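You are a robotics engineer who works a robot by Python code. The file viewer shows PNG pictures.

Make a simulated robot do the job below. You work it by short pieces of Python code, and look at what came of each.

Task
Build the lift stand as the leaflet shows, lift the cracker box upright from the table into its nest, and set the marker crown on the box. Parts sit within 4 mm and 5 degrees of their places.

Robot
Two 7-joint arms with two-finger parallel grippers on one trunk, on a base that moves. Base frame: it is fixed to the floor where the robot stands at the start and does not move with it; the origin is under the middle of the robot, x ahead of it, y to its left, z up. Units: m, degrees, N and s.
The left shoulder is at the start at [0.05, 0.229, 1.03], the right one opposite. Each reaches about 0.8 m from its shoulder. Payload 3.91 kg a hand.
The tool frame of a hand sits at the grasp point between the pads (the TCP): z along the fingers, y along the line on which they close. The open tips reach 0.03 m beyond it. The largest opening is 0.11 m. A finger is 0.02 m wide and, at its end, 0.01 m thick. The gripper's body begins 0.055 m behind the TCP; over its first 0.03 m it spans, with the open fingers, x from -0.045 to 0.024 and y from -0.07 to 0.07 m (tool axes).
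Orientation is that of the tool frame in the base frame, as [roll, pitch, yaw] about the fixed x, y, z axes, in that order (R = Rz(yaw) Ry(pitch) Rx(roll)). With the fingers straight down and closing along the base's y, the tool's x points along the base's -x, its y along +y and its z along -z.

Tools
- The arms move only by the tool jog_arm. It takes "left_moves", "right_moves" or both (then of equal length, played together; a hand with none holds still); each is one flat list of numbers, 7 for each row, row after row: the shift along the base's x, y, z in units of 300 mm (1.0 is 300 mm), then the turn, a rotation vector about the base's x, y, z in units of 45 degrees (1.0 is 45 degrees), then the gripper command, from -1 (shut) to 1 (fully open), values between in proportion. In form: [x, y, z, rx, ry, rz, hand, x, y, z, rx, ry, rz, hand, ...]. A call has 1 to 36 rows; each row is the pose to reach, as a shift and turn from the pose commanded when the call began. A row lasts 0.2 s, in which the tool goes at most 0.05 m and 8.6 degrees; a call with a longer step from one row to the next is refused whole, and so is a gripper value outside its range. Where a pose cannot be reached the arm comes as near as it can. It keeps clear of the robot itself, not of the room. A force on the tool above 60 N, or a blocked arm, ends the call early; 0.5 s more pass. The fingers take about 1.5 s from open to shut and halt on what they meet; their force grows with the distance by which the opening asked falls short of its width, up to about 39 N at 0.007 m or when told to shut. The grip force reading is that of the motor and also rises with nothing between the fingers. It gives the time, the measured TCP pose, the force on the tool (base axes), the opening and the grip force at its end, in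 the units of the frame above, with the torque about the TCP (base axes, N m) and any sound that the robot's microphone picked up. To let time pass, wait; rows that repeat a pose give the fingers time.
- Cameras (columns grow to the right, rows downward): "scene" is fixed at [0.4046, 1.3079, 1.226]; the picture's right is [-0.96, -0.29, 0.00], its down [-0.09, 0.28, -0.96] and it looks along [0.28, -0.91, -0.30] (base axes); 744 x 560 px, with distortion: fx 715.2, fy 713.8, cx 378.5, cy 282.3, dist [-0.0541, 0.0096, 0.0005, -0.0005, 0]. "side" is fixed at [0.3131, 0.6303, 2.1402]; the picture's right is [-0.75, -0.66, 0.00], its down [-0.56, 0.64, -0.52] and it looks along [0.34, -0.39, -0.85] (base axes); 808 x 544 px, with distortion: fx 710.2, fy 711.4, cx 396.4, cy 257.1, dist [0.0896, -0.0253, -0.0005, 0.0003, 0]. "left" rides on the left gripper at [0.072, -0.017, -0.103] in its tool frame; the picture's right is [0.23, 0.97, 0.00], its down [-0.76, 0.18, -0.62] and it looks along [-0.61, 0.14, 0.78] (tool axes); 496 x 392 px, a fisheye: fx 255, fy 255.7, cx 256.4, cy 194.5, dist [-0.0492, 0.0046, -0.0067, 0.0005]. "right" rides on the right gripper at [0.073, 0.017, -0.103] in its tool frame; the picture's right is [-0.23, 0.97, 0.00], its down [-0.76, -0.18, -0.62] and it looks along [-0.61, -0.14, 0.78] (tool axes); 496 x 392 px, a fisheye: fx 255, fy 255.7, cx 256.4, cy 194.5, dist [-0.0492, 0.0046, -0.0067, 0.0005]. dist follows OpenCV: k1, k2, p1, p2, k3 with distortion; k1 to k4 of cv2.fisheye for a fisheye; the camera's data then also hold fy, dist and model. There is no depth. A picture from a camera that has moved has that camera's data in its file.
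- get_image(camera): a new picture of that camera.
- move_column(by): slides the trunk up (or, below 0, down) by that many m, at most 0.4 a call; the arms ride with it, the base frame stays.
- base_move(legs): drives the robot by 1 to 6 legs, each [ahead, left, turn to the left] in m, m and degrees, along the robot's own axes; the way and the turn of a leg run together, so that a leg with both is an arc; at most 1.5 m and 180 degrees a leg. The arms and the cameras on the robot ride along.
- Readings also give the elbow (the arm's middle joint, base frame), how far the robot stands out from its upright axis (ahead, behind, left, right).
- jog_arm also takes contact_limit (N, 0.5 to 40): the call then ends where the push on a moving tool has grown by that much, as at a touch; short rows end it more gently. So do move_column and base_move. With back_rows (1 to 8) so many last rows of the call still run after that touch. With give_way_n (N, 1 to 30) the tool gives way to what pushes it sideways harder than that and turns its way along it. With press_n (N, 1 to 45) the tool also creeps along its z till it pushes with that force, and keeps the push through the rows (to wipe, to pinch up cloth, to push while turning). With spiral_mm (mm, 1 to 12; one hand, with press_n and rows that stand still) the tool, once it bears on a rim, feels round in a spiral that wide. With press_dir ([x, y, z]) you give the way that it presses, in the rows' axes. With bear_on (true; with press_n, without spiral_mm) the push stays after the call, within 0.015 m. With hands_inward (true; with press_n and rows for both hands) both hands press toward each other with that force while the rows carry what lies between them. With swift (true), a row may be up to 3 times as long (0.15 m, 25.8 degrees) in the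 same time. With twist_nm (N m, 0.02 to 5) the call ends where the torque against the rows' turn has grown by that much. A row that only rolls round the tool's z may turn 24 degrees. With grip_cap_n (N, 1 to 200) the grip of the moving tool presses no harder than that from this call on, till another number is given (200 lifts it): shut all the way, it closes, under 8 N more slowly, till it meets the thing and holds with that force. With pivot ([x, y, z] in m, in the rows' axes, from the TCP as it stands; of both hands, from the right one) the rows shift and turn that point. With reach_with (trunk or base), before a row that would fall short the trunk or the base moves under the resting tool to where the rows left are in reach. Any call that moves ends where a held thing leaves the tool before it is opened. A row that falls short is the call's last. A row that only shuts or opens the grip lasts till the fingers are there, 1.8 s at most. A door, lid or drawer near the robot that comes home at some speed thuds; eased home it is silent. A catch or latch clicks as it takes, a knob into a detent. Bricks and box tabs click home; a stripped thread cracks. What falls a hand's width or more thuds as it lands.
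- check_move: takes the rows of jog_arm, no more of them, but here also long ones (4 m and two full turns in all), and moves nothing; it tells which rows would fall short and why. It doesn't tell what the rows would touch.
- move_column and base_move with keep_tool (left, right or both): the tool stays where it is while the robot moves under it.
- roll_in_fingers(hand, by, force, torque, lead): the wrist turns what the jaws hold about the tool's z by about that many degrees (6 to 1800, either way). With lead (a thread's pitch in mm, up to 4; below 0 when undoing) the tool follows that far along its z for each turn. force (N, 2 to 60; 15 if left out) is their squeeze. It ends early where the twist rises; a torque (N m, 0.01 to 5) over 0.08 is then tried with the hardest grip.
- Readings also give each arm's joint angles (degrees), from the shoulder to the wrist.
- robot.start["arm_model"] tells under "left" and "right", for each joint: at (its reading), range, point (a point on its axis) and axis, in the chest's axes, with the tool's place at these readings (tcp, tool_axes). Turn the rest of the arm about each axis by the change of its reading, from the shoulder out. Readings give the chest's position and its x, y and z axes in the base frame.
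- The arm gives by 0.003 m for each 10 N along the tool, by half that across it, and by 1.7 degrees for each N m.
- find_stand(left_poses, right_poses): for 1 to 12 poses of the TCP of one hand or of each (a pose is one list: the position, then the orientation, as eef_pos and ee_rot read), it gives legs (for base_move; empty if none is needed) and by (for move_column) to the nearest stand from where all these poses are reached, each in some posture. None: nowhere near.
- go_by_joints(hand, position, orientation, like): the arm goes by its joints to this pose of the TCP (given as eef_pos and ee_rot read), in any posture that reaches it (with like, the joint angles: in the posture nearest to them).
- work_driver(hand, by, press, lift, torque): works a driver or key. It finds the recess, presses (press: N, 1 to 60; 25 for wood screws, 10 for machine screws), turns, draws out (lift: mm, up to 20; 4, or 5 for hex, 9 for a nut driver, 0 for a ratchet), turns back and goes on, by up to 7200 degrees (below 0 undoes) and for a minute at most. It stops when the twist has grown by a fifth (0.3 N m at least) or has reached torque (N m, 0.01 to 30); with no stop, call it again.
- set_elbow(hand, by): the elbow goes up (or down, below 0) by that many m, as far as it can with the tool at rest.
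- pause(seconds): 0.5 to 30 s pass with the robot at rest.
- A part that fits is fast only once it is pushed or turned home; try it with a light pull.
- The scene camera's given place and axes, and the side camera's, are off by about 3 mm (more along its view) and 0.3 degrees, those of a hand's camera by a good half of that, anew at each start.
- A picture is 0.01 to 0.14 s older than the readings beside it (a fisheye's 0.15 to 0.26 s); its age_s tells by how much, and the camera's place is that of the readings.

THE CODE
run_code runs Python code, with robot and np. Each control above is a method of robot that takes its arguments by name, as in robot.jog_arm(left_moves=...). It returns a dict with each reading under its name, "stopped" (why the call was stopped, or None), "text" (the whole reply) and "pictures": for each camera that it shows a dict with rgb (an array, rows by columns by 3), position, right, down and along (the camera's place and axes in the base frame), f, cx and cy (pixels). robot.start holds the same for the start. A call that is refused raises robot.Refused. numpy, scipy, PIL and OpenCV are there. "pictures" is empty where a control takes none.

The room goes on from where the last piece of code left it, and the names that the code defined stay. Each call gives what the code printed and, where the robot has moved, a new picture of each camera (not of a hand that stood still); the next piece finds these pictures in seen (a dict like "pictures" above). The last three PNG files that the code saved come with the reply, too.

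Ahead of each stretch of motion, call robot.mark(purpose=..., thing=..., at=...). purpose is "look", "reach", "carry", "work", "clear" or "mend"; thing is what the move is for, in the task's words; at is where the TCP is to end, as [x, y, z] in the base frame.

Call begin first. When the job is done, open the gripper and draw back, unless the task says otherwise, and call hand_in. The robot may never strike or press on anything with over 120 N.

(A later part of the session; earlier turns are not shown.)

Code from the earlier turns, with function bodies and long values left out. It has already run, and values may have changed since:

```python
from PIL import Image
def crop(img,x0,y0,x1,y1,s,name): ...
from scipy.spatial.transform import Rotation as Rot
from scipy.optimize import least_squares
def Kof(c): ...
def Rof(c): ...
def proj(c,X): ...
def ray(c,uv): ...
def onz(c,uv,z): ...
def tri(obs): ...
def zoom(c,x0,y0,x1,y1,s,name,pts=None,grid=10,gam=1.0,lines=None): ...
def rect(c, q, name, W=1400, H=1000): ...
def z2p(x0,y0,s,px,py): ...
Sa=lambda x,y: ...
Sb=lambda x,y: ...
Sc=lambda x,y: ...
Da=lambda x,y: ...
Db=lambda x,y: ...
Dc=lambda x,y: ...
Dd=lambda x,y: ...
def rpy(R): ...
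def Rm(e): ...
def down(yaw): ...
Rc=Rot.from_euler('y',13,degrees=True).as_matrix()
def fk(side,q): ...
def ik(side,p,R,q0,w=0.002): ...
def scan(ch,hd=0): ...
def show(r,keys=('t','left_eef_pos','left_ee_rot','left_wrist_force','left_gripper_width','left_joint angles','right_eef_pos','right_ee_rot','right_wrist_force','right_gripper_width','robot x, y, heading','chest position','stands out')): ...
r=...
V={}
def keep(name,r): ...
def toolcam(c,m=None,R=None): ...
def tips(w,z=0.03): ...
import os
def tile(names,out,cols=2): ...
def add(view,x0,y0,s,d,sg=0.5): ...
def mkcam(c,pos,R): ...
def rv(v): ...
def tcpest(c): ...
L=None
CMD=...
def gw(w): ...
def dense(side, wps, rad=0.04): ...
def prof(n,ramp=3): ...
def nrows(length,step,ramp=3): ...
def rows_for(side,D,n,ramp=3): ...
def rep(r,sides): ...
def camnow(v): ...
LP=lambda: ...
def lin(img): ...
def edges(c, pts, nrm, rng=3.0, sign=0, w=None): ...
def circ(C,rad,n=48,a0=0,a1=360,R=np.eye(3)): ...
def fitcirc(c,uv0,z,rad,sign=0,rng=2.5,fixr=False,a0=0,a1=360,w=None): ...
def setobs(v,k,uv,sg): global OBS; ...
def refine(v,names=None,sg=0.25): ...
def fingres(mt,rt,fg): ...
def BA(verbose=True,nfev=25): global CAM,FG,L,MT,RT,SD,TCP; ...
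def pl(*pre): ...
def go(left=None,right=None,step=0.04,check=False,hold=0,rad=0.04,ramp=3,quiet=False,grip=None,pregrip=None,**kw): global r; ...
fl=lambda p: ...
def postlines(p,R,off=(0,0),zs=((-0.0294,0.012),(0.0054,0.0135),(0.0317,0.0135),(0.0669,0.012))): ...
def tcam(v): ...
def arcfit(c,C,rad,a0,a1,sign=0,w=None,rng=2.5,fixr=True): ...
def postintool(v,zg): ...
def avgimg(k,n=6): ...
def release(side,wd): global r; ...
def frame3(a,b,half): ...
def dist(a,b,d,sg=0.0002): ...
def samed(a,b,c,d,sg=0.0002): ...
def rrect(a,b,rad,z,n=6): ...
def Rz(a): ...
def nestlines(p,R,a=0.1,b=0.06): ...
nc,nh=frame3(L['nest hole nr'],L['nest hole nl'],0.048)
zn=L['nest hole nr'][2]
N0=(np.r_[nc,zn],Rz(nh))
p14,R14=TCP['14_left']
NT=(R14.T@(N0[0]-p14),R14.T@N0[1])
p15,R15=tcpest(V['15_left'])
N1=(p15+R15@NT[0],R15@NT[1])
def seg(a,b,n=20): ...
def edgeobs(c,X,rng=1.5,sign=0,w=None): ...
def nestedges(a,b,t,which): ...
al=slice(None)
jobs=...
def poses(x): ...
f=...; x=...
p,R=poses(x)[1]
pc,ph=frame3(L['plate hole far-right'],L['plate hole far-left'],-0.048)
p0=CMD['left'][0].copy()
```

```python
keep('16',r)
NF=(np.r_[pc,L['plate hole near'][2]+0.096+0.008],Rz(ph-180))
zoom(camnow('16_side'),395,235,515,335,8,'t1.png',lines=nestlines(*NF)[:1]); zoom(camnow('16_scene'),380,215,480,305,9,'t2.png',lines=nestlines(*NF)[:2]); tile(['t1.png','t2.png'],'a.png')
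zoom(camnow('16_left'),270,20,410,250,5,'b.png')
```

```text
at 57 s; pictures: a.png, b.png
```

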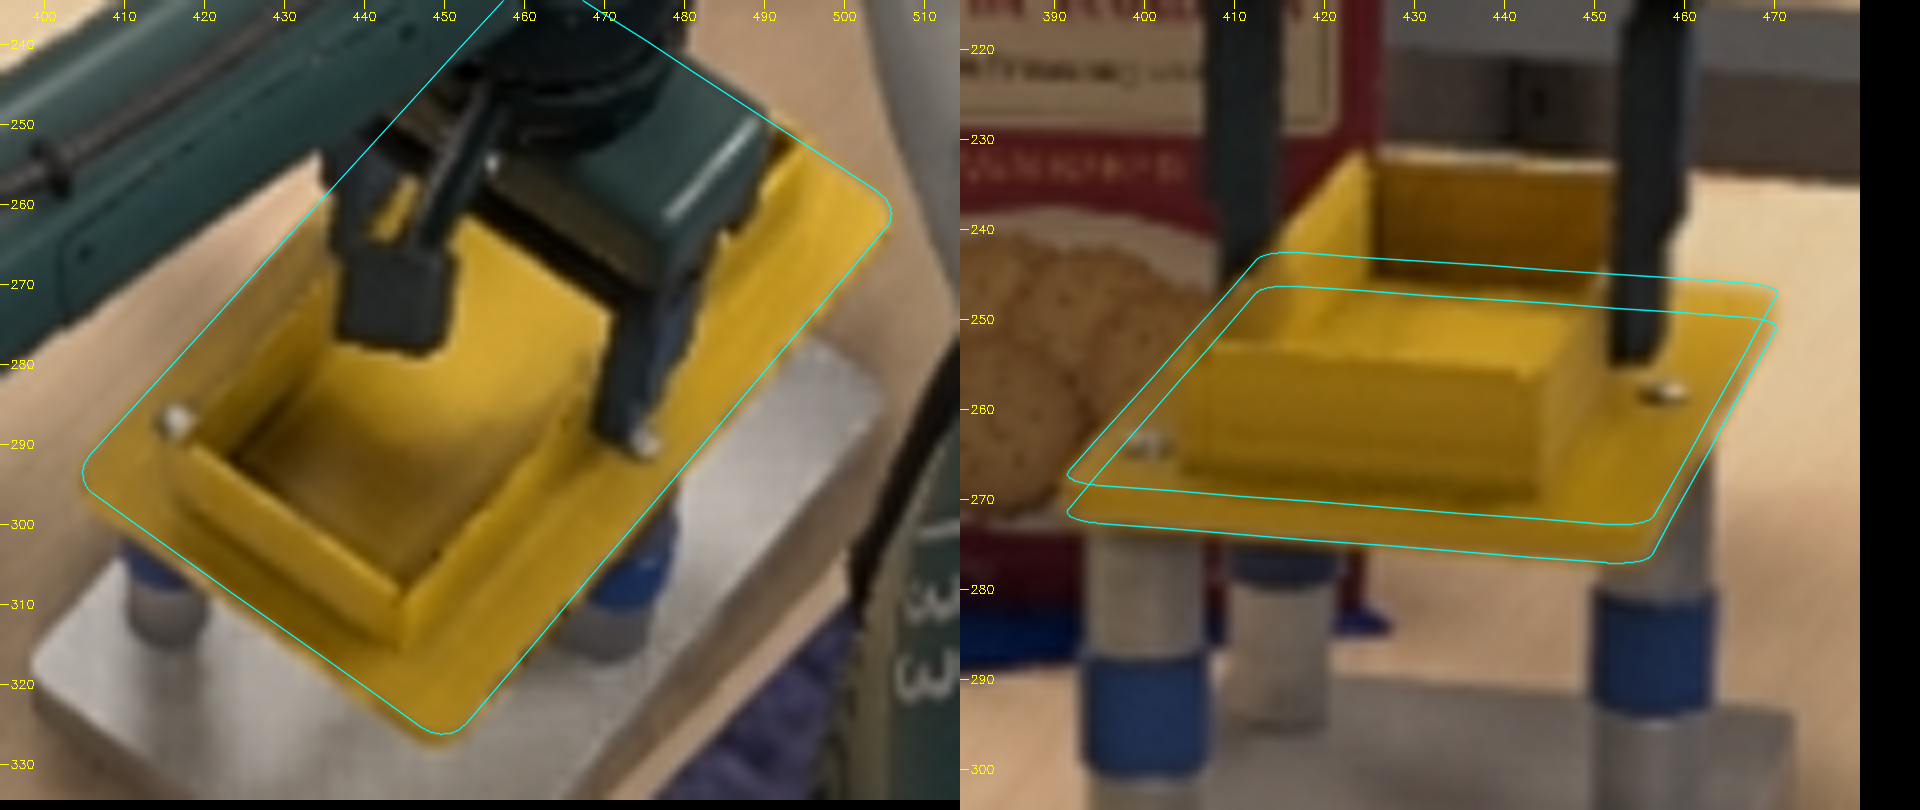

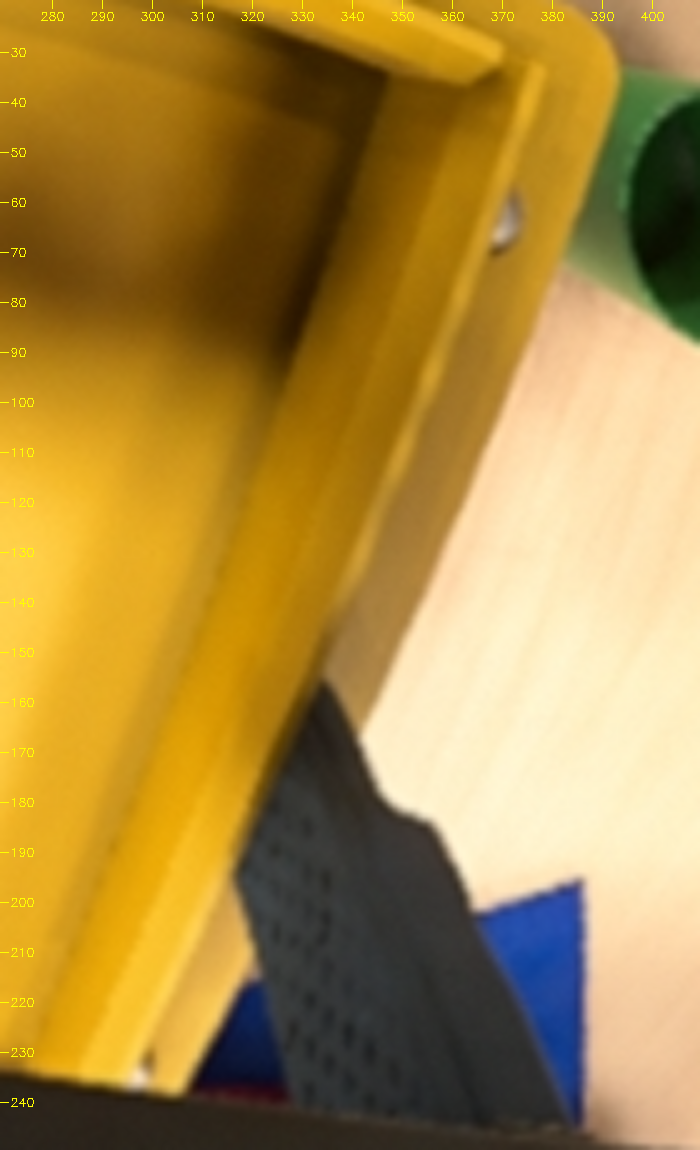

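```python
Z13=lambda x,y:z2p(0,0,7,x,y)
# crown frame: origin at the top face's middle, x to the robot's right (as the leaflet), y away from the robot, z up
CO=[('0_scene','T',-1,1,Sa(86,808)),('0_scene','T',-1,-1,Sa(398,762)),('0_scene','T',1,-1,Sa(735,440)),('0_scene','B',-1,1,Sa(120,912)),('0_scene','B',-1,-1,Sa(428,875)),('0_scene','B',1,-1,Sa(762,527)),
('0_scene','H',-1,1,Sa(323,566)),('0_scene','H',-1,-1,Sa(392,558)),('0_scene','H',1,-1,Sa(482,487)),('0_scene','H',1,1,Sa(420,494)),('0_scene','G',-1,1,Sa(345,655)),('0_scene','G',-1,-1,Sa(415,645)),('0_scene','G',1,-1,Sa(500,565)),
('0_side','T',-1,1,Da(62,565)),('0_side','T',1,1,Da(515,105)),('0_side','B',-1,-1,Da(260,722)),('0_side','B',1,-1,Da(706,245)),('0_side','H',-1,1,Da(273,392)),('0_side','H',-1,-1,Da(315,410)),('0_side','H',1,-1,Da(425,293)),
('13_left','T',1,1,Z13(620,209)),('13_left','T',1,-1,Z13(982,116)),('13_left','B',1,-1,Z13(1097,111)),('13_left','H',1,-1,Z13(728,668)),('13_left','H',-1,-1,Z13(778,985)),('13_left','G',1,-1,Z13(825,630)),('13_left','G',-1,-1,Z13(865,930))]
def cpt(d,t,sx,sy): 
    a,b,h,ha,hb,hh=d
    return {'T':[sx*a,sy*b,0],'B':[sx*a,sy*b,-h],'H':[sx*ha,sy*hb,hh],'G':[sx*ha,sy*hb,0]}[t]
def f(x):
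    R=rv(x[3:6]/100)@Rc@Rz(-87); p=x[:3]/1000
    return np.concatenate([proj(camnow(v),p+R@cpt(x[6:]/1000,t,sx,sy))[0]-uv for v,t,sx,sy,uv in CO])
s=least_squares(f,np.r_[950,360,765,0,0,0,84,35,20,22,9,16],loss='soft_l1',f_scale=0.6); x=s.x
CP=x[:3]/1000; CR=rv(x[3:6]/100)@Rc@Rz(-87); CD=x[6:]/1000; print(CP,rpy(CR),CD,s.fun.std(),CR[:,2])
for k in('ball FL','ball FR','ball NL','ball NR'): print(k,(CR.T@(L[k]-CP)*1000).round(1))
BALL={k:CR.T@(L[k]-CP) for k in('ball FL','ball FR','ball NL','ball NR')}
def boxlines(a,b,z0,z1):
    r0=np.array([[a,b,z0],[-a,b,z0],[-a,-b,z0],[a,-b,z0],[a,b,z0]]); r1=r0+[0,0,z1-z0]
    return [r0,r1]+[np.array([r0[i],r1[i]]) for i in range(4)]
def crownlines(p,R): return [m@R.T+p for m in boxlines(CD[0],CD[1],-CD[2],0)+boxlines(CD[3],CD[4],0,CD[5])]
zoom(camnow('15_scene'),175,315,285,400,8,'t1.png',lines=crownlines(CP,CR),gam=0.6); zoom(camnow('14_left'),10,10,150,230,4,'t2.png',lines=crownlines(CP,CR),gam=0.6); tile(['t1.png','t2.png'],'a.png')
# the leaflet, many pictures averaged
sc=avgimg('scene',12); sd_=avgimg('side',12)
r1=rect(dict(sc,rgb=sc['rgb'].clip(0,255).astype(np.uint8)),[[78,209],[220,171.5],[286.5,298],[172,376]],'t1.png',2800,2000)
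r2=rect(dict(sd_,rgb=sd_['rgb'].clip(0,255).astype(np.uint8)),[[132.3,232],[296.7,112],[352,222],[213.5,339]],'t2.png',2800,2000)
os.remove('t1.png'); os.remove('t2.png')
Image.fromarray(np.concatenate([np.concatenate([q[1080:1500,950:1550],q[1220:1640,150:650]],1) for q in(r1,r2)],0)).save('b.png')
pl('box')
```

```text
[0.9519 0.3602 0.7673] [np.float64(-14.73), np.float64(-0.16), np.float64(-86.5)] [0.0841 0.0335 0.0223 0.0212 0.0067 0.0187] 0.5077038088401719 [0.2535 0.0183 0.9672]
ball FL [-51.4  20.2  19. ]
ball FR [70.2 19.  27. ]
ball NL [-69.8 -17.1  39.6]
ball NR [ 56.2 -19.3  15.3]
box back top L [ 0.9302 -0.2263  0.9477] [2.  3.  2.5]
box back top R [ 0.7793 -0.2643  0.9465] [1.2 1.2 1.6]
box front bot L [ 0.918  -0.1727  0.7396] [1.8 2.3 2.3]
box front bot R [ 0.7653 -0.2096  0.7404] [1.1 1.2 2. ]
box front top L [ 0.9189 -0.1756  0.9421] [1.9 2.8 2.4]
box front top R [ 0.7656 -0.2096  0.9426] [1.2 1.3 1.6]
at 57 s; pictures: a.png, b.png
```

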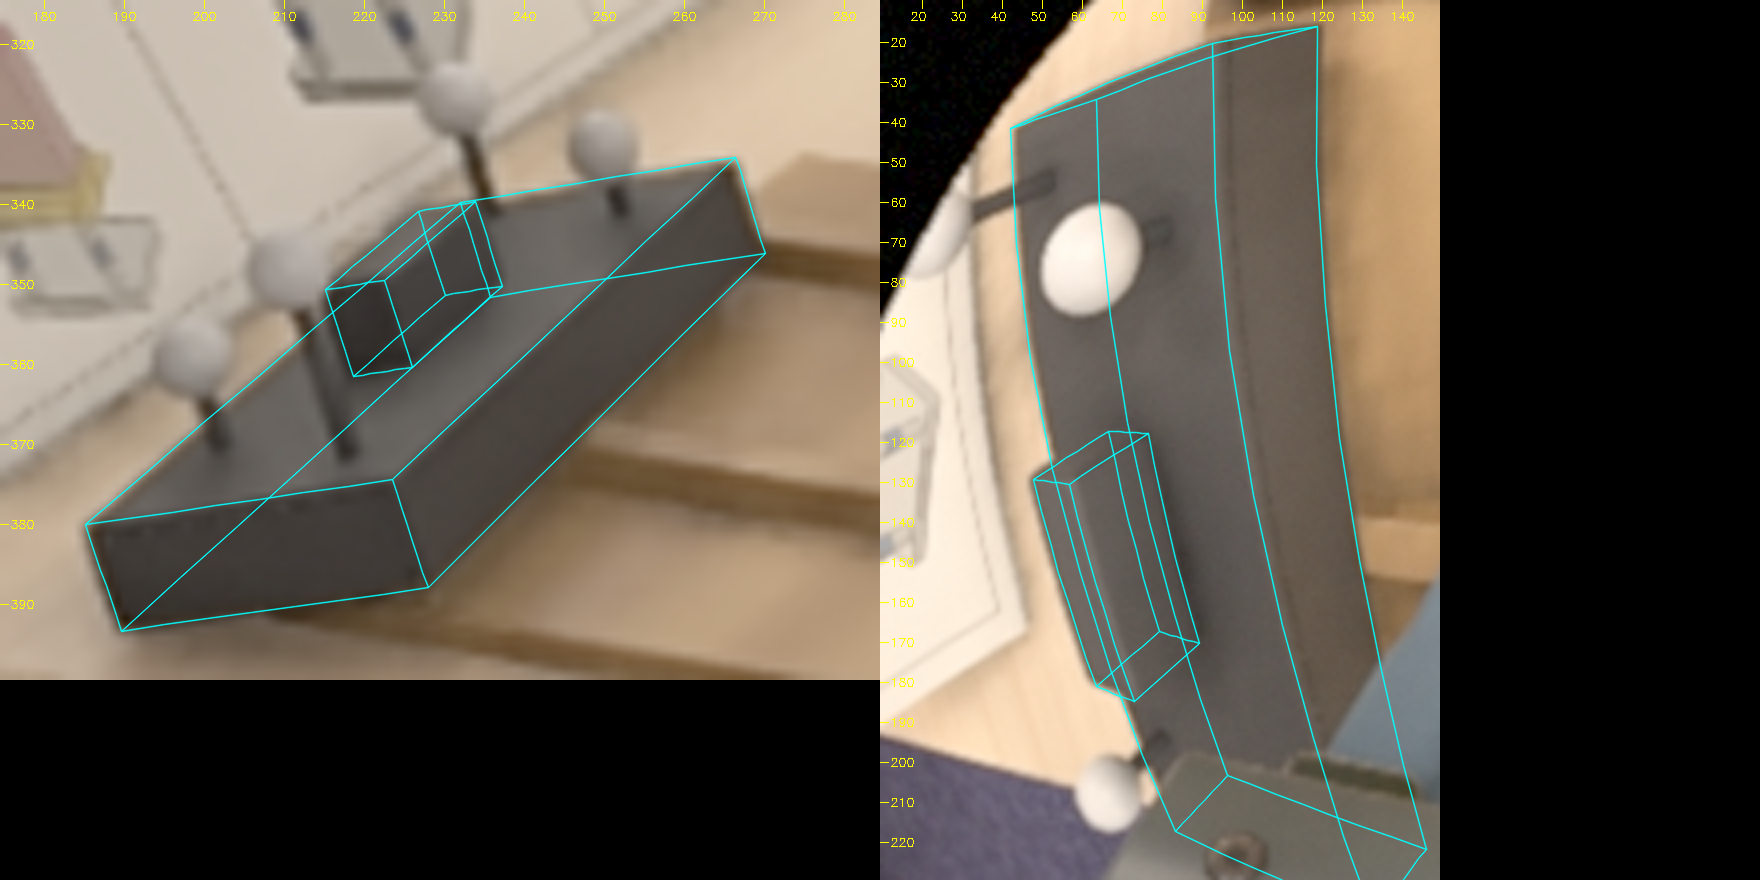

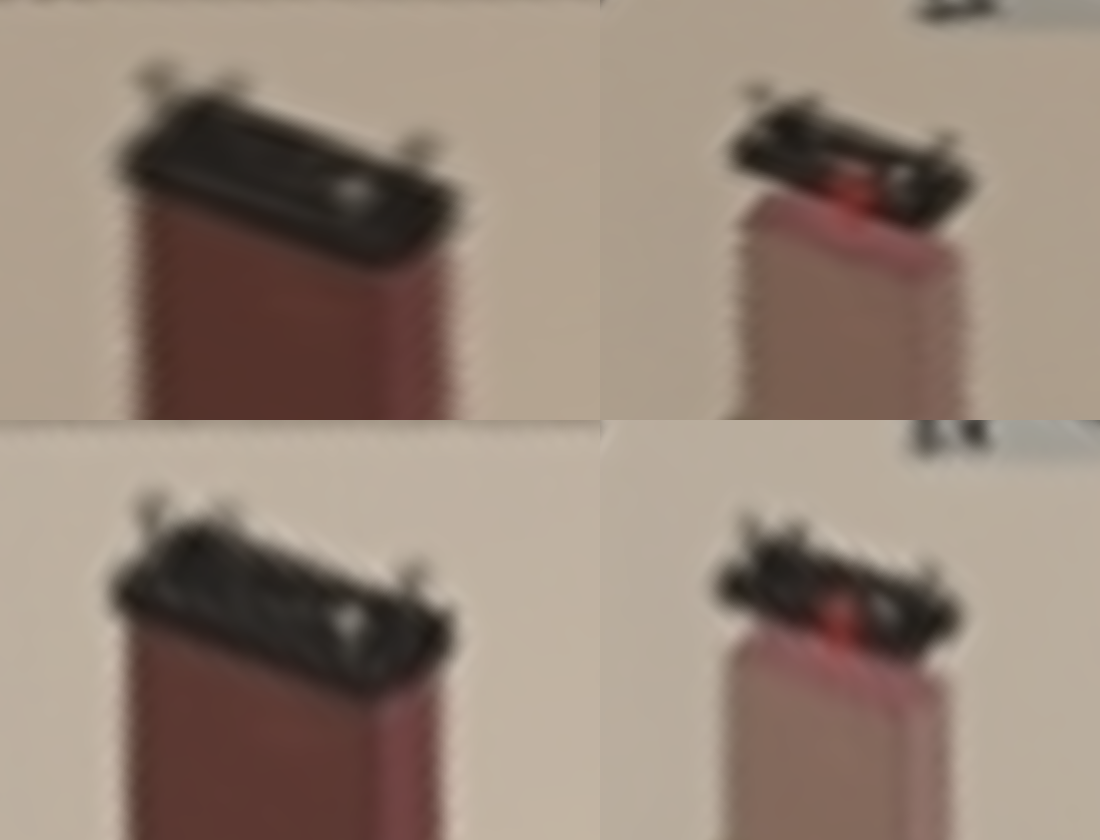

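```python
CMD['left'][0]=np.array([0.7003,-0.0005,0.8993]); CMD['left'][1]=down(92.4)
p0=CMD['left'][0].copy()
RC=CR@Rm([180,0,0])   # tool x along the crown's +x (robot's right), fingers into its top
print(rpy(RC)); gC=CP+CR[:,2]*0.0335; print(gC)
BC=np.array([0.8485,-0.219]); BH=13.4
wl=[(np.r_[p0[:2],0.965],None,None),([0.83,0.2,0.965],down(185),gw(0.06)),(gC+CR[:,2]*0.09+[-0.02,-0.02,0.02],Rot.from_matrix(RC@Rz(12)).as_matrix(),gw(0.04)),(gC+CR[:,2]*0.055,RC,gw(0.04))]
wr=[(np.r_[BC+[0,-0.02],1.025],down(180+BH),gw(0.095)),(np.r_[BC,1.005],down(180+BH),gw(0.09))]
CMD['left'][2]=gw(0.092)
go(left=wl,right=wr,step=0.043,rad=0.035,check=True)
```

```text
[np.float64(165.27), np.float64(-0.16), np.float64(-86.5)]
[0.9604 0.3608 0.7997]
29 rows; every row is in reach
at 57 s; pictures: scene, side
```

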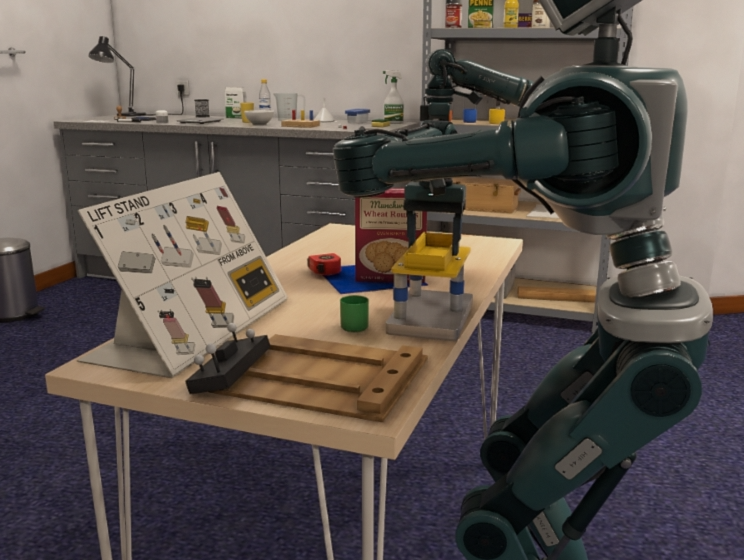

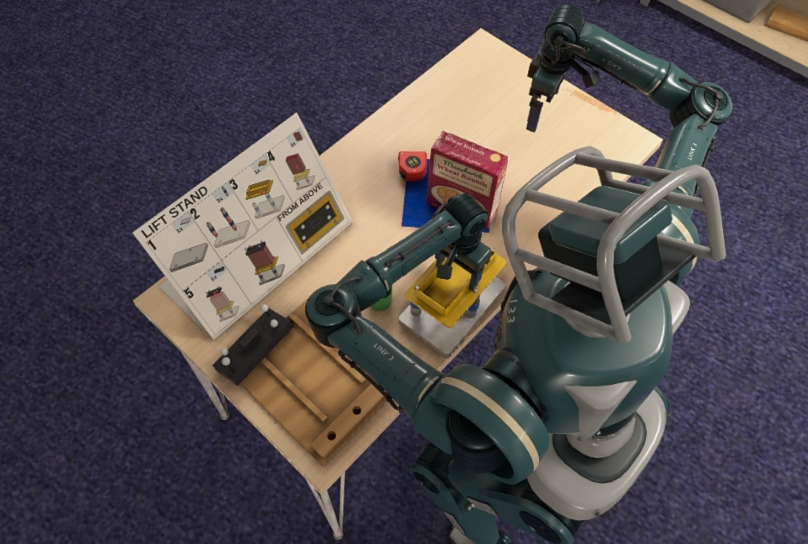

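```python
robot.mark(purpose='clear',thing='nest',at=fl(np.r_[p0[:2],0.96]))
release('left',0.092)
robot.mark(purpose='reach',thing='cracker box (the left hand goes on to the marker crown)',at=fl(wr[-1][0]))
go(left=wl,right=wr,step=0.043,rad=0.035)
```

```text
released 0.0915 [-0.4, -0.3, 0.1] None
t 64.0 stopped: None chest [0.3846, 0.0807, 1.1292]
  left [0.9747, 0.3628, 0.852] [165.3, -0.3, -86.7] cmd [0.9744 0.3619 0.8529] F [-1.5, 0.2, 0.1] M [0.03, 0.0, 0.0] w 0.04 0.0 q [77.9, 21.2, -78.7, 32.1, 82.0, -98.2, 103.9] elb [0.7254, 0.4025, 1.0716]
  right [0.8481, -0.2184, 1.0041] [179.7, -0.2, -166.7] cmd [ 0.8485 -0.219   1.005 ] F [-0.5, -0.3, 0.0] M [-0.04, 0.0, -0.04] w 0.0903 0.1 q [83.1, 56.2, -69.0, 99.1, -91.1, 105.7, -151.4] elb [0.6218, -0.3997, 1.114]
  > left joints allow a turn about the tool's z of: [270.0, -60.0]
  > right joints allow a turn about the tool's z of: [320.0, -20.0]
at 64 s; pictures: scene, right, left, side
```

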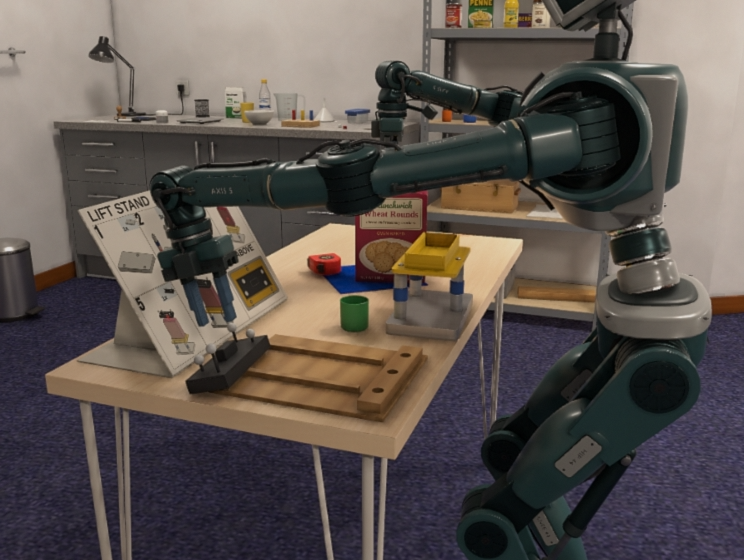

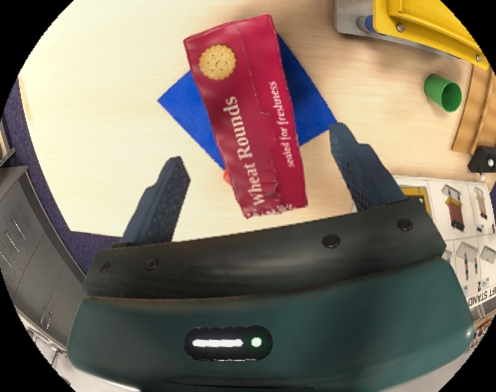

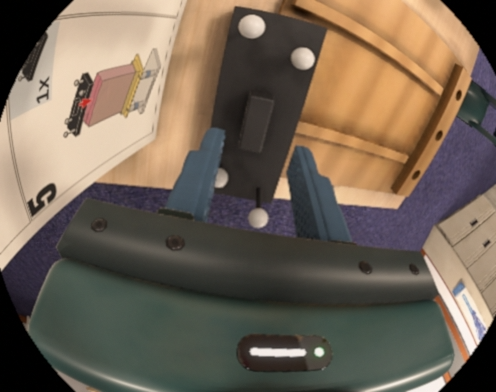

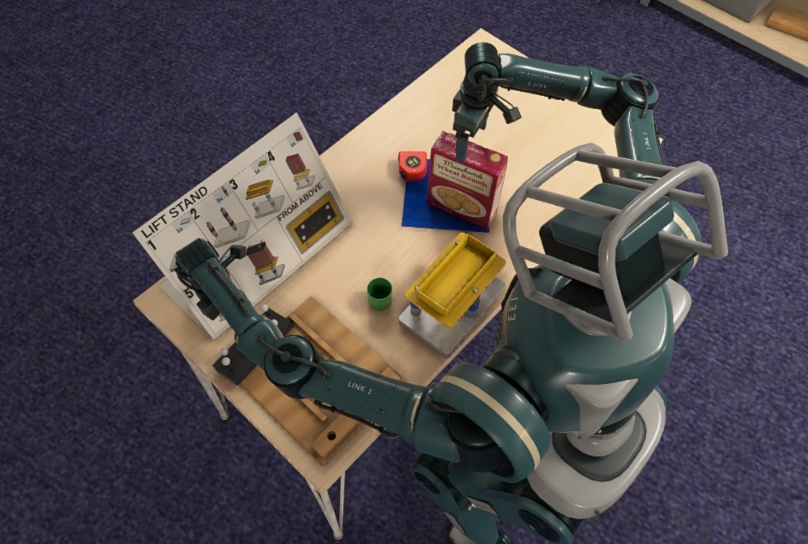

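```python
keep('17',r)
for k in('left','right','scene','side'): V['17_'+k]['rgb']=avgimg(k,5)['rgb']
c=camnow('17_right')
zoom(c,145,0,345,230,6,'a.png',pts=LP())
zoom(camnow('17_left'),0,0,340,240,4,'b.png',lines=crownlines(CP,CR),gam=0.7,pts=LP())
zoom(camnow('17_side'),395,225,515,335,7,'t1.png',lines=nestlines(*NF)[:1]); zoom(c,320,0,496,180,5,'t2.png',lines=nestlines(*NF),pts=LP()); tile(['t1.png','t2.png'],'c.png')
```

```text
at 64 s; pictures: a.png, b.png, c.png
```

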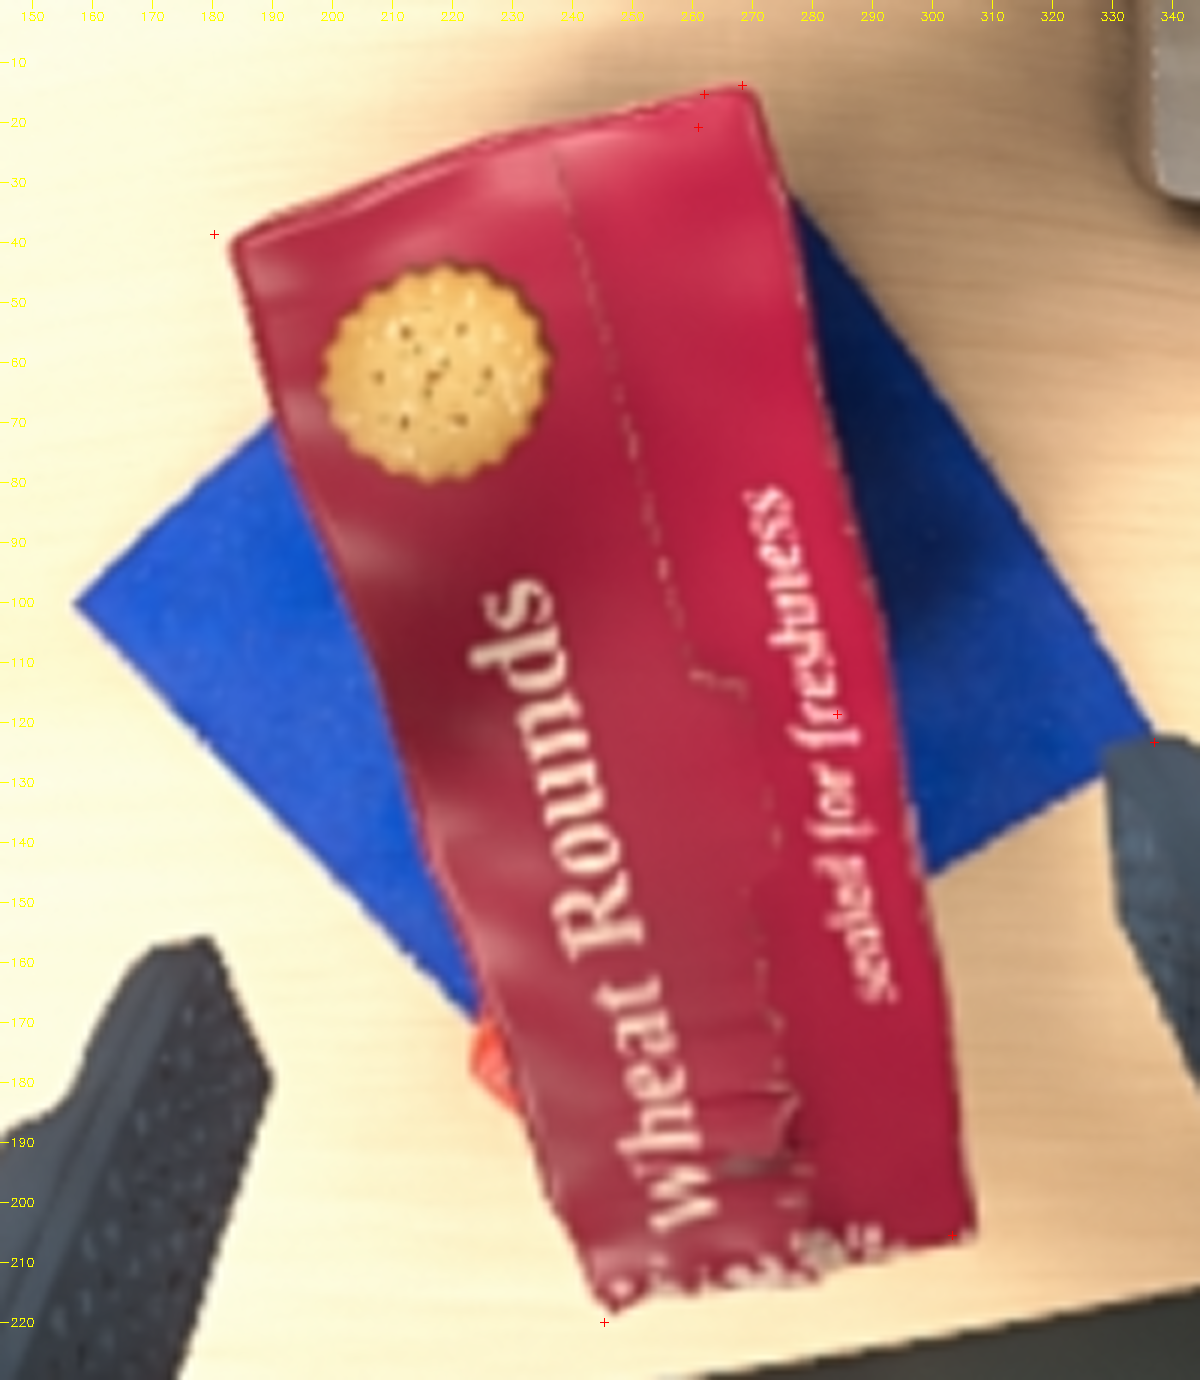

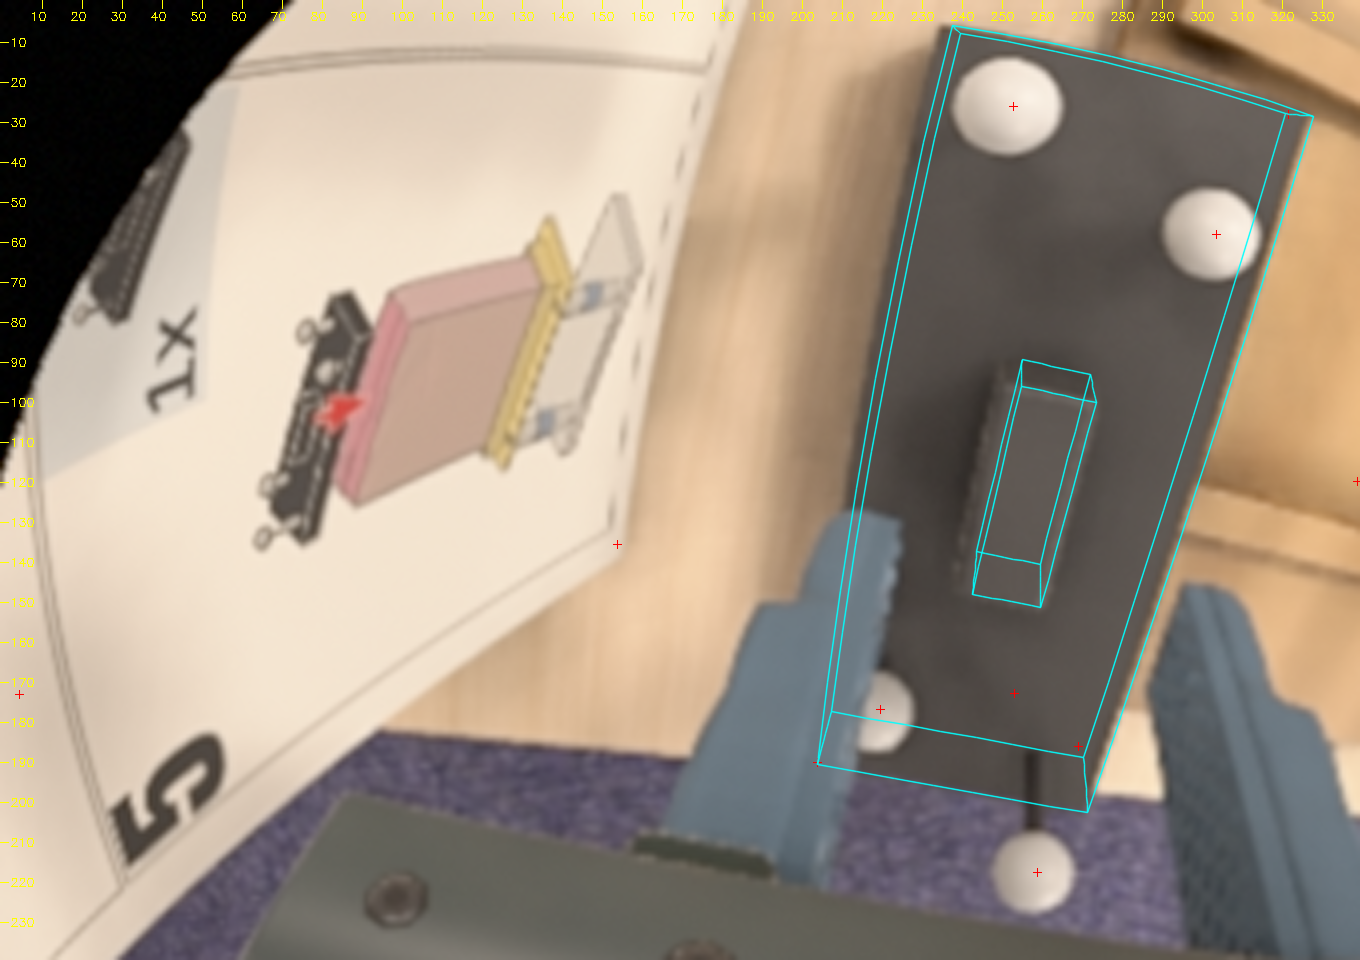

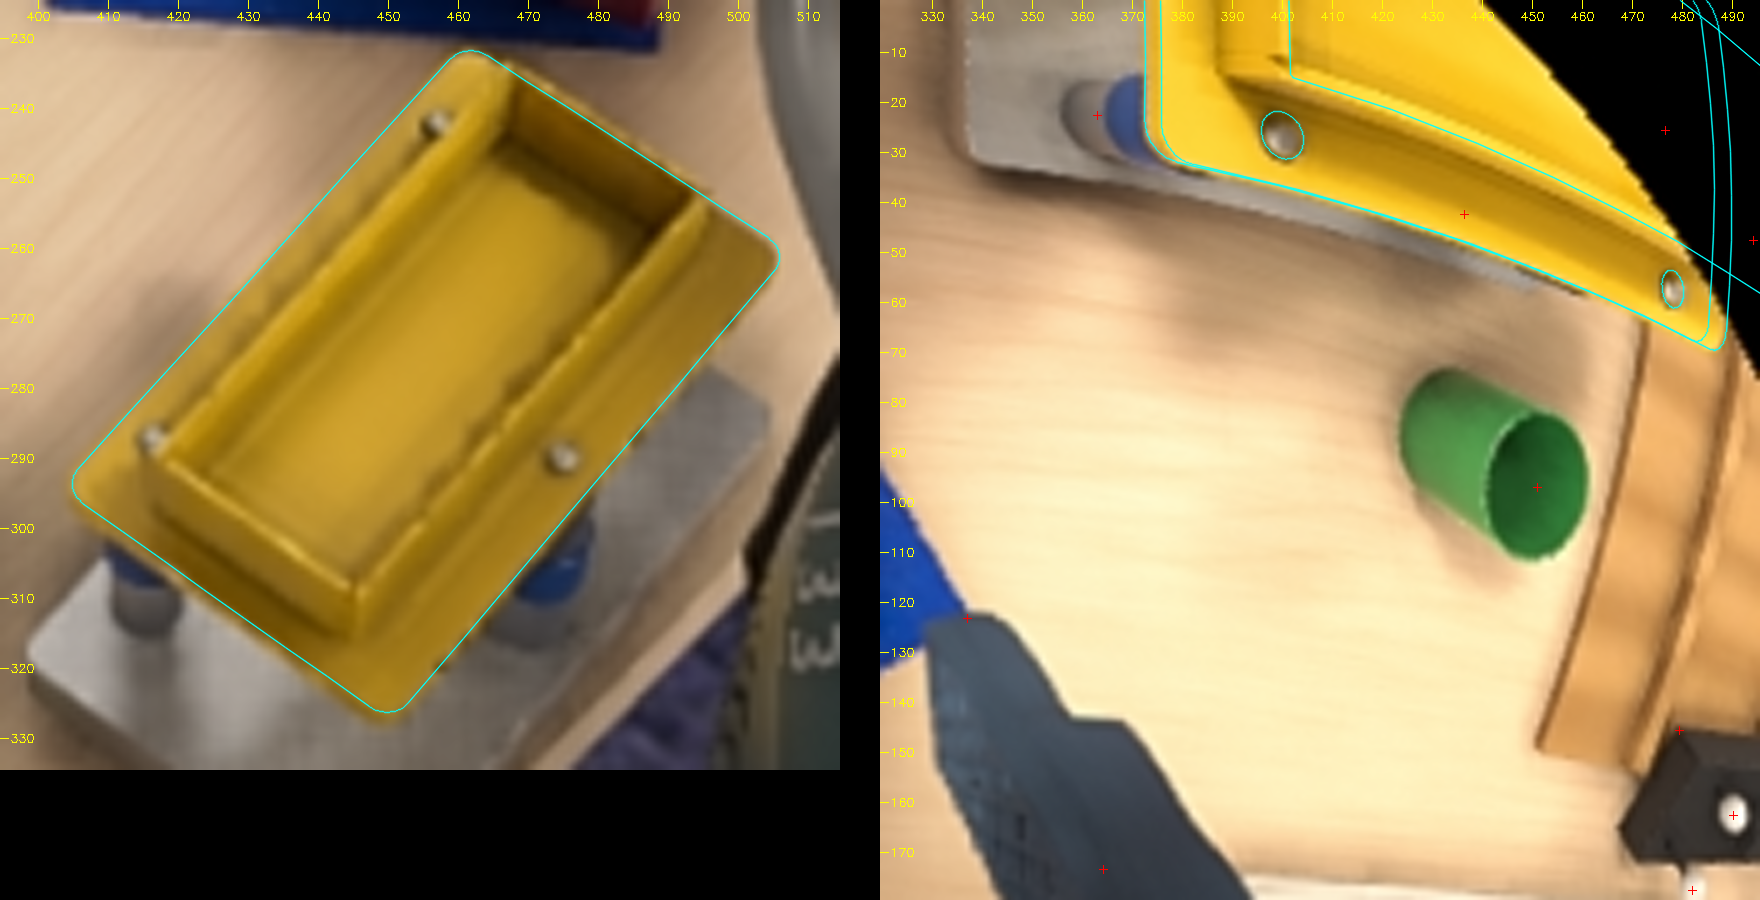

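```python
add('17_right',145,0,6,{'box back top R':(229,243),'box front top R':(755,84),'box front top L':(978,1241),'box back top L':(606,1315)},1.0)
add('17_right',320,0,5,{'cup top':(1538-880,486),'ball NR':(1733-880,814)},0.5)
add('17_left',0,0,4,{'ball FR':(1008,106),'ball NR':(1212,234),'ball NL':(1034,871)},0.35)
BA(); pl('box','plate','ball')
p,R=TCP['17_right']; print(p,rpy(R)); print(TCP['17_left'][0],rpy(TCP['17_left'][1]))
c=camnow('17_right')
Zb=lambda pts:np.array([z2p(145,0,6,*q) for q in pts])
for zt in(0.944,):
    for nm,pts in dict(back=[(229,250),(272,420),(345,600),(385,700),(425,850),(475,980),(525,1110),(595,1305)],front=[(765,100),(795,230),(850,480),(890,650),(925,880),(955,1050),(978,1235)],near=[(240,235),(360,187),(480,140),(620,112),(740,84)],far=[(612,1313),(700,1295),(850,1268),(970,1243)]).items():
        X=onz(c,Zb(pts),zt); print(nm,((X-np.r_[BC,0])@Rz(BH)*1000)[:,:2].round(1).tolist())
```

```text
scene [ 4.2 -3.3 -2.2  0.5  5.3  1.1] sd [1.5 1.5 1.8 1.1 1.7 1.2]
side [ 0.2 -0.4 -0.1 -0.1  3.   1.5] sd [2.2 2.1 1.9 1.5 1.6 1.1]
left [-1.7  0.5  1.8 -0.7  0.5  1.9] sd [0.4 0.2 0.8 1.2 1.6 1. ]
right [ 0.   0.9 -0.4 -0.8 -1.7  1.5] sd [0.6 0.4 1.  1.7 2.  1.5]
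finger [-0.67  0.   -0.27] cost 48.1
10_left [ 0.  -0.2 -0.5 -0.4  0.  -0. ]
13_left [-0.7 -0.4  0.6 -0.1  0.2  0.1]
14_left [ 0.5  0.6 -0.2  0.1 -0.1 -0.2]
17_left [-0.2 -0.1  0.1 -0.   0.  -0.1]
17_right [-0.  -0.4  0.  -0.  -0.  -0.1]
1_left [-6.3 -0.8 -0.6 -1.  -3.1 -3. ]
1_right [-5.1 -0.8  1.4 -2.2  1.9 -2.3]
2_left [-0.8  0.3 -0.9  0.1  0.4  0.1]
2_right [ 0.2  0.1  0.1  0.2 -0.3 -0.3]
3_left [ 0.8  0.6  0.   0.1 -0.1  0.4]
4_left [ 0.6  0.   0.1  0.1 -0.2 -0.2]
5_left [-0.1 -0.8 -0.4 -0.3  0.   0.1]
6_left [-0.1  0.4 -0.2  0.1  0.  -0.1]
7_left [ 0.2  0.3  2.2  0.3  0.1 -0.3]
9_left [-0.3 -0.4  0.  -0.1  0.1 -0.1]
  big 2_left nest hole nr [0.3 0.7]
ball FL [0.9732 0.4133 0.7799] [0.6 0.6 0.9]
ball FR [0.9816 0.292  0.7882] [0.4 0.5 0.9]
ball NL [0.9413 0.4297 0.8092] [0.5 0.6 0.9]
ball NR [0.9408 0.3035 0.7865] [0.4 0.4 0.9]
box back top L [ 0.9304 -0.2265  0.9466] [1.5 1.  1.7]
box back top R [ 0.7801 -0.2636  0.9458] [0.8 0.8 1.5]
box front bot L [ 0.9182 -0.1724  0.7391] [1.7 2.3 2.3]
box front bot R [ 0.7655 -0.2094  0.7399] [1.1 1.2 1.9]
box front top L [ 0.9184 -0.1726  0.9436] [1.3 1.  1.6]
box front top R [ 0.7654 -0.2088  0.9426] [0.8 0.7 1.4]
plate hole far-left [0.745  0.0717 0.7568] [0.4 0.3 0.8]
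plate hole far-right [ 0.7512 -0.0683  0.7567] [0.5 0.4 0.8]
plate hole near [ 0.6524 -0.0024  0.7567] [0.4 0.3 0.8]
[ 0.8489 -0.2184  1.0044] [np.float64(179.69), np.float64(-0.19), np.float64(-166.71)]
[0.9745 0.3621 0.8525] [np.float64(165.39), np.float64(-0.29), np.float64(-86.65)]
back [[-75.7, -28.1], [-55.1, -29.4], [-32.1, -28.0], [-19.0, -27.3], [0.9, -28.7], [20.1, -28.2], [41.1, -27.8], [77.7, -28.0]]
front [[-76.5, 29.8], [-61.3, 29.6], [-32.1, 29.4], [-11.3, 30.0], [19.0, 29.3], [44.8, 29.6], [77.6, 29.2]]
near [[-76.9, -26.5], [-77.8, -12.7], [-79.1, 0.7], [-78.4, 15.2], [-78.8, 27.8]]
far [[79.9, -26.0], [79.3, -12.5], [79.4, 9.9], [78.9, 27.8]]
at 64 s; pictures: none, as the robot has not moved
```

```python
CMD['right'][0]=np.array([0.8488,-0.2185,1.0046]); CMD['right'][1]=Rm([179.85,-0.1,-166.65])
gB=np.array([0.8488,-0.2182,0.917])
robot.mark(purpose='reach',thing='cracker box',at=fl(gB))
go(right=[(gB,down(193.4),None)],step=0.028,ramp=2,grip=-1,grip_cap_n=24)
```

```text
t 67.1 stopped: None chest [0.3846, 0.0806, 1.1292]
  right [0.8483, -0.2179, 0.9167] [-179.8, 0.3, -166.7] cmd [ 0.8488 -0.2182  0.917 ] F [0.8, 0.0, -0.2] M [0.03, 0.01, -0.01] w 0.0595 22.8 q [73.6, 57.6, -72.6, 100.8, -98.2, 94.8, -151.9] elb [0.6095, -0.3996, 1.0814]
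  > right joints allow a turn about the tool's z of: [320.0, -20.0]
at 67 s; pictures: scene, right, side
```

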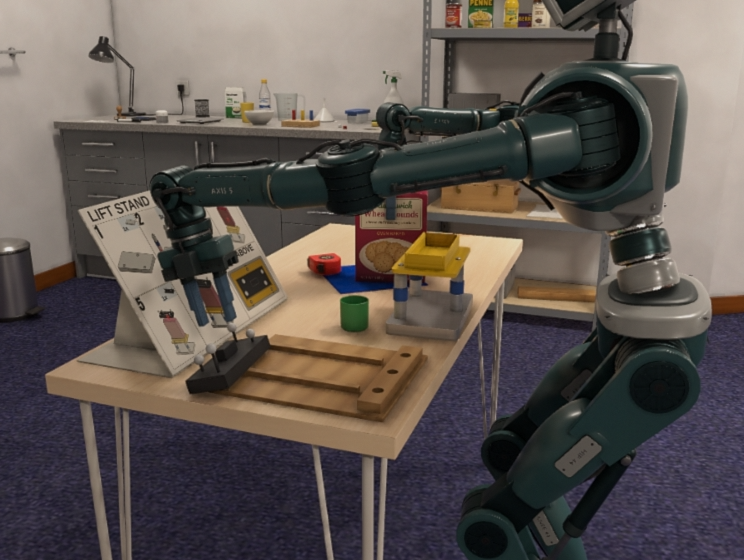

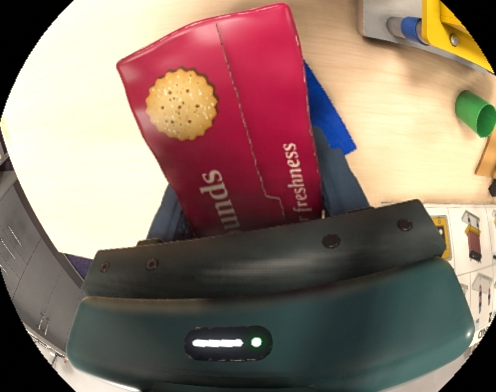

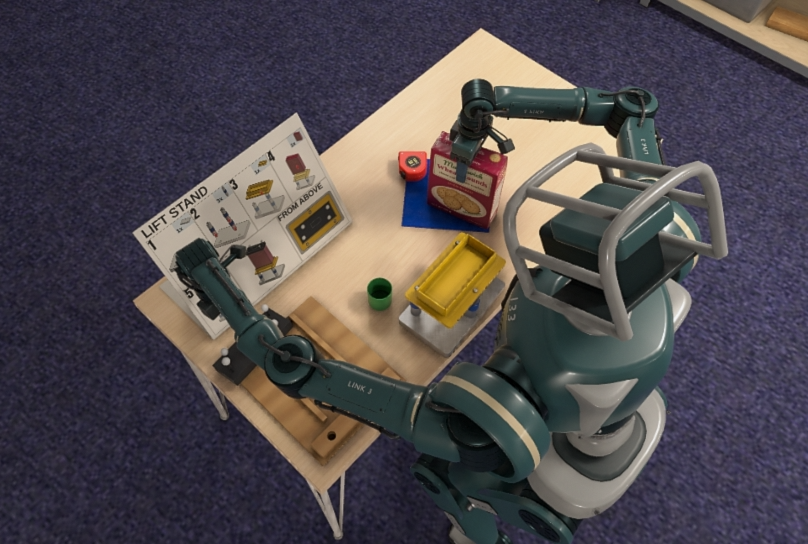

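```python
keep('18',r)
pc,ph=frame3(L['plate hole far-right'],L['plate hole far-left'],-0.048); print(pc,ph)
w=[(gB+[0,0,0.13],None,None),([0.83,-0.19,1.097],down(180),None),(np.r_[pc,1.1],down(ph),None),(np.r_[pc,1.079],down(ph),None)]
go(right=w,step=0.036,rad=0.03,check=True)
```

```text
[ 0.7001 -0.0004] 92.51084164498425
24 rows; every row is in reach
at 67 s; pictures: scene, side
```

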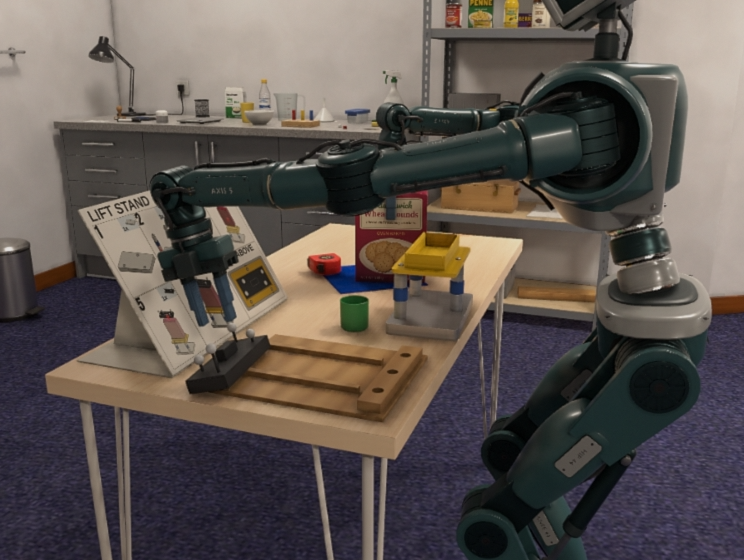

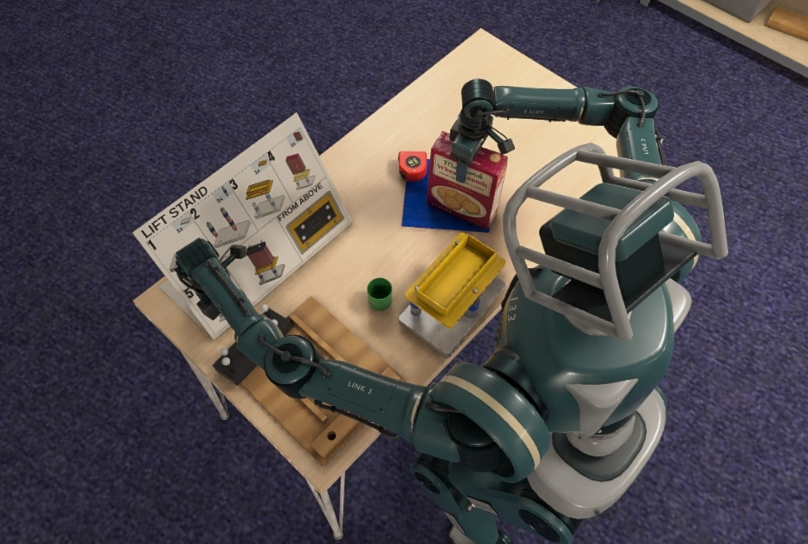

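```python
robot.mark(purpose='carry',thing='cracker box, into its nest',at=fl(w[-1][0]))
go(right=w,step=0.036,rad=0.03)
```

```text
t 72.3 stopped: None chest [0.3839, 0.08, 1.1277]
  right [0.6987, -0.0005, 1.0787] [-179.9, 0.3, 92.6] cmd [ 0.7001 -0.0004  1.079 ] F [-0.5, -0.2, -4.0] M [-0.03, -0.01, 0.01] w 0.0595 23.0 q [119.8, 32.2, -92.0, 120.9, -61.2, 89.4, -4.8] elb [0.6692, -0.2936, 1.2637]
  > right joints allow a turn about the tool's z of: [220.0, -170.0]
at 72 s; pictures: scene, right, side
```

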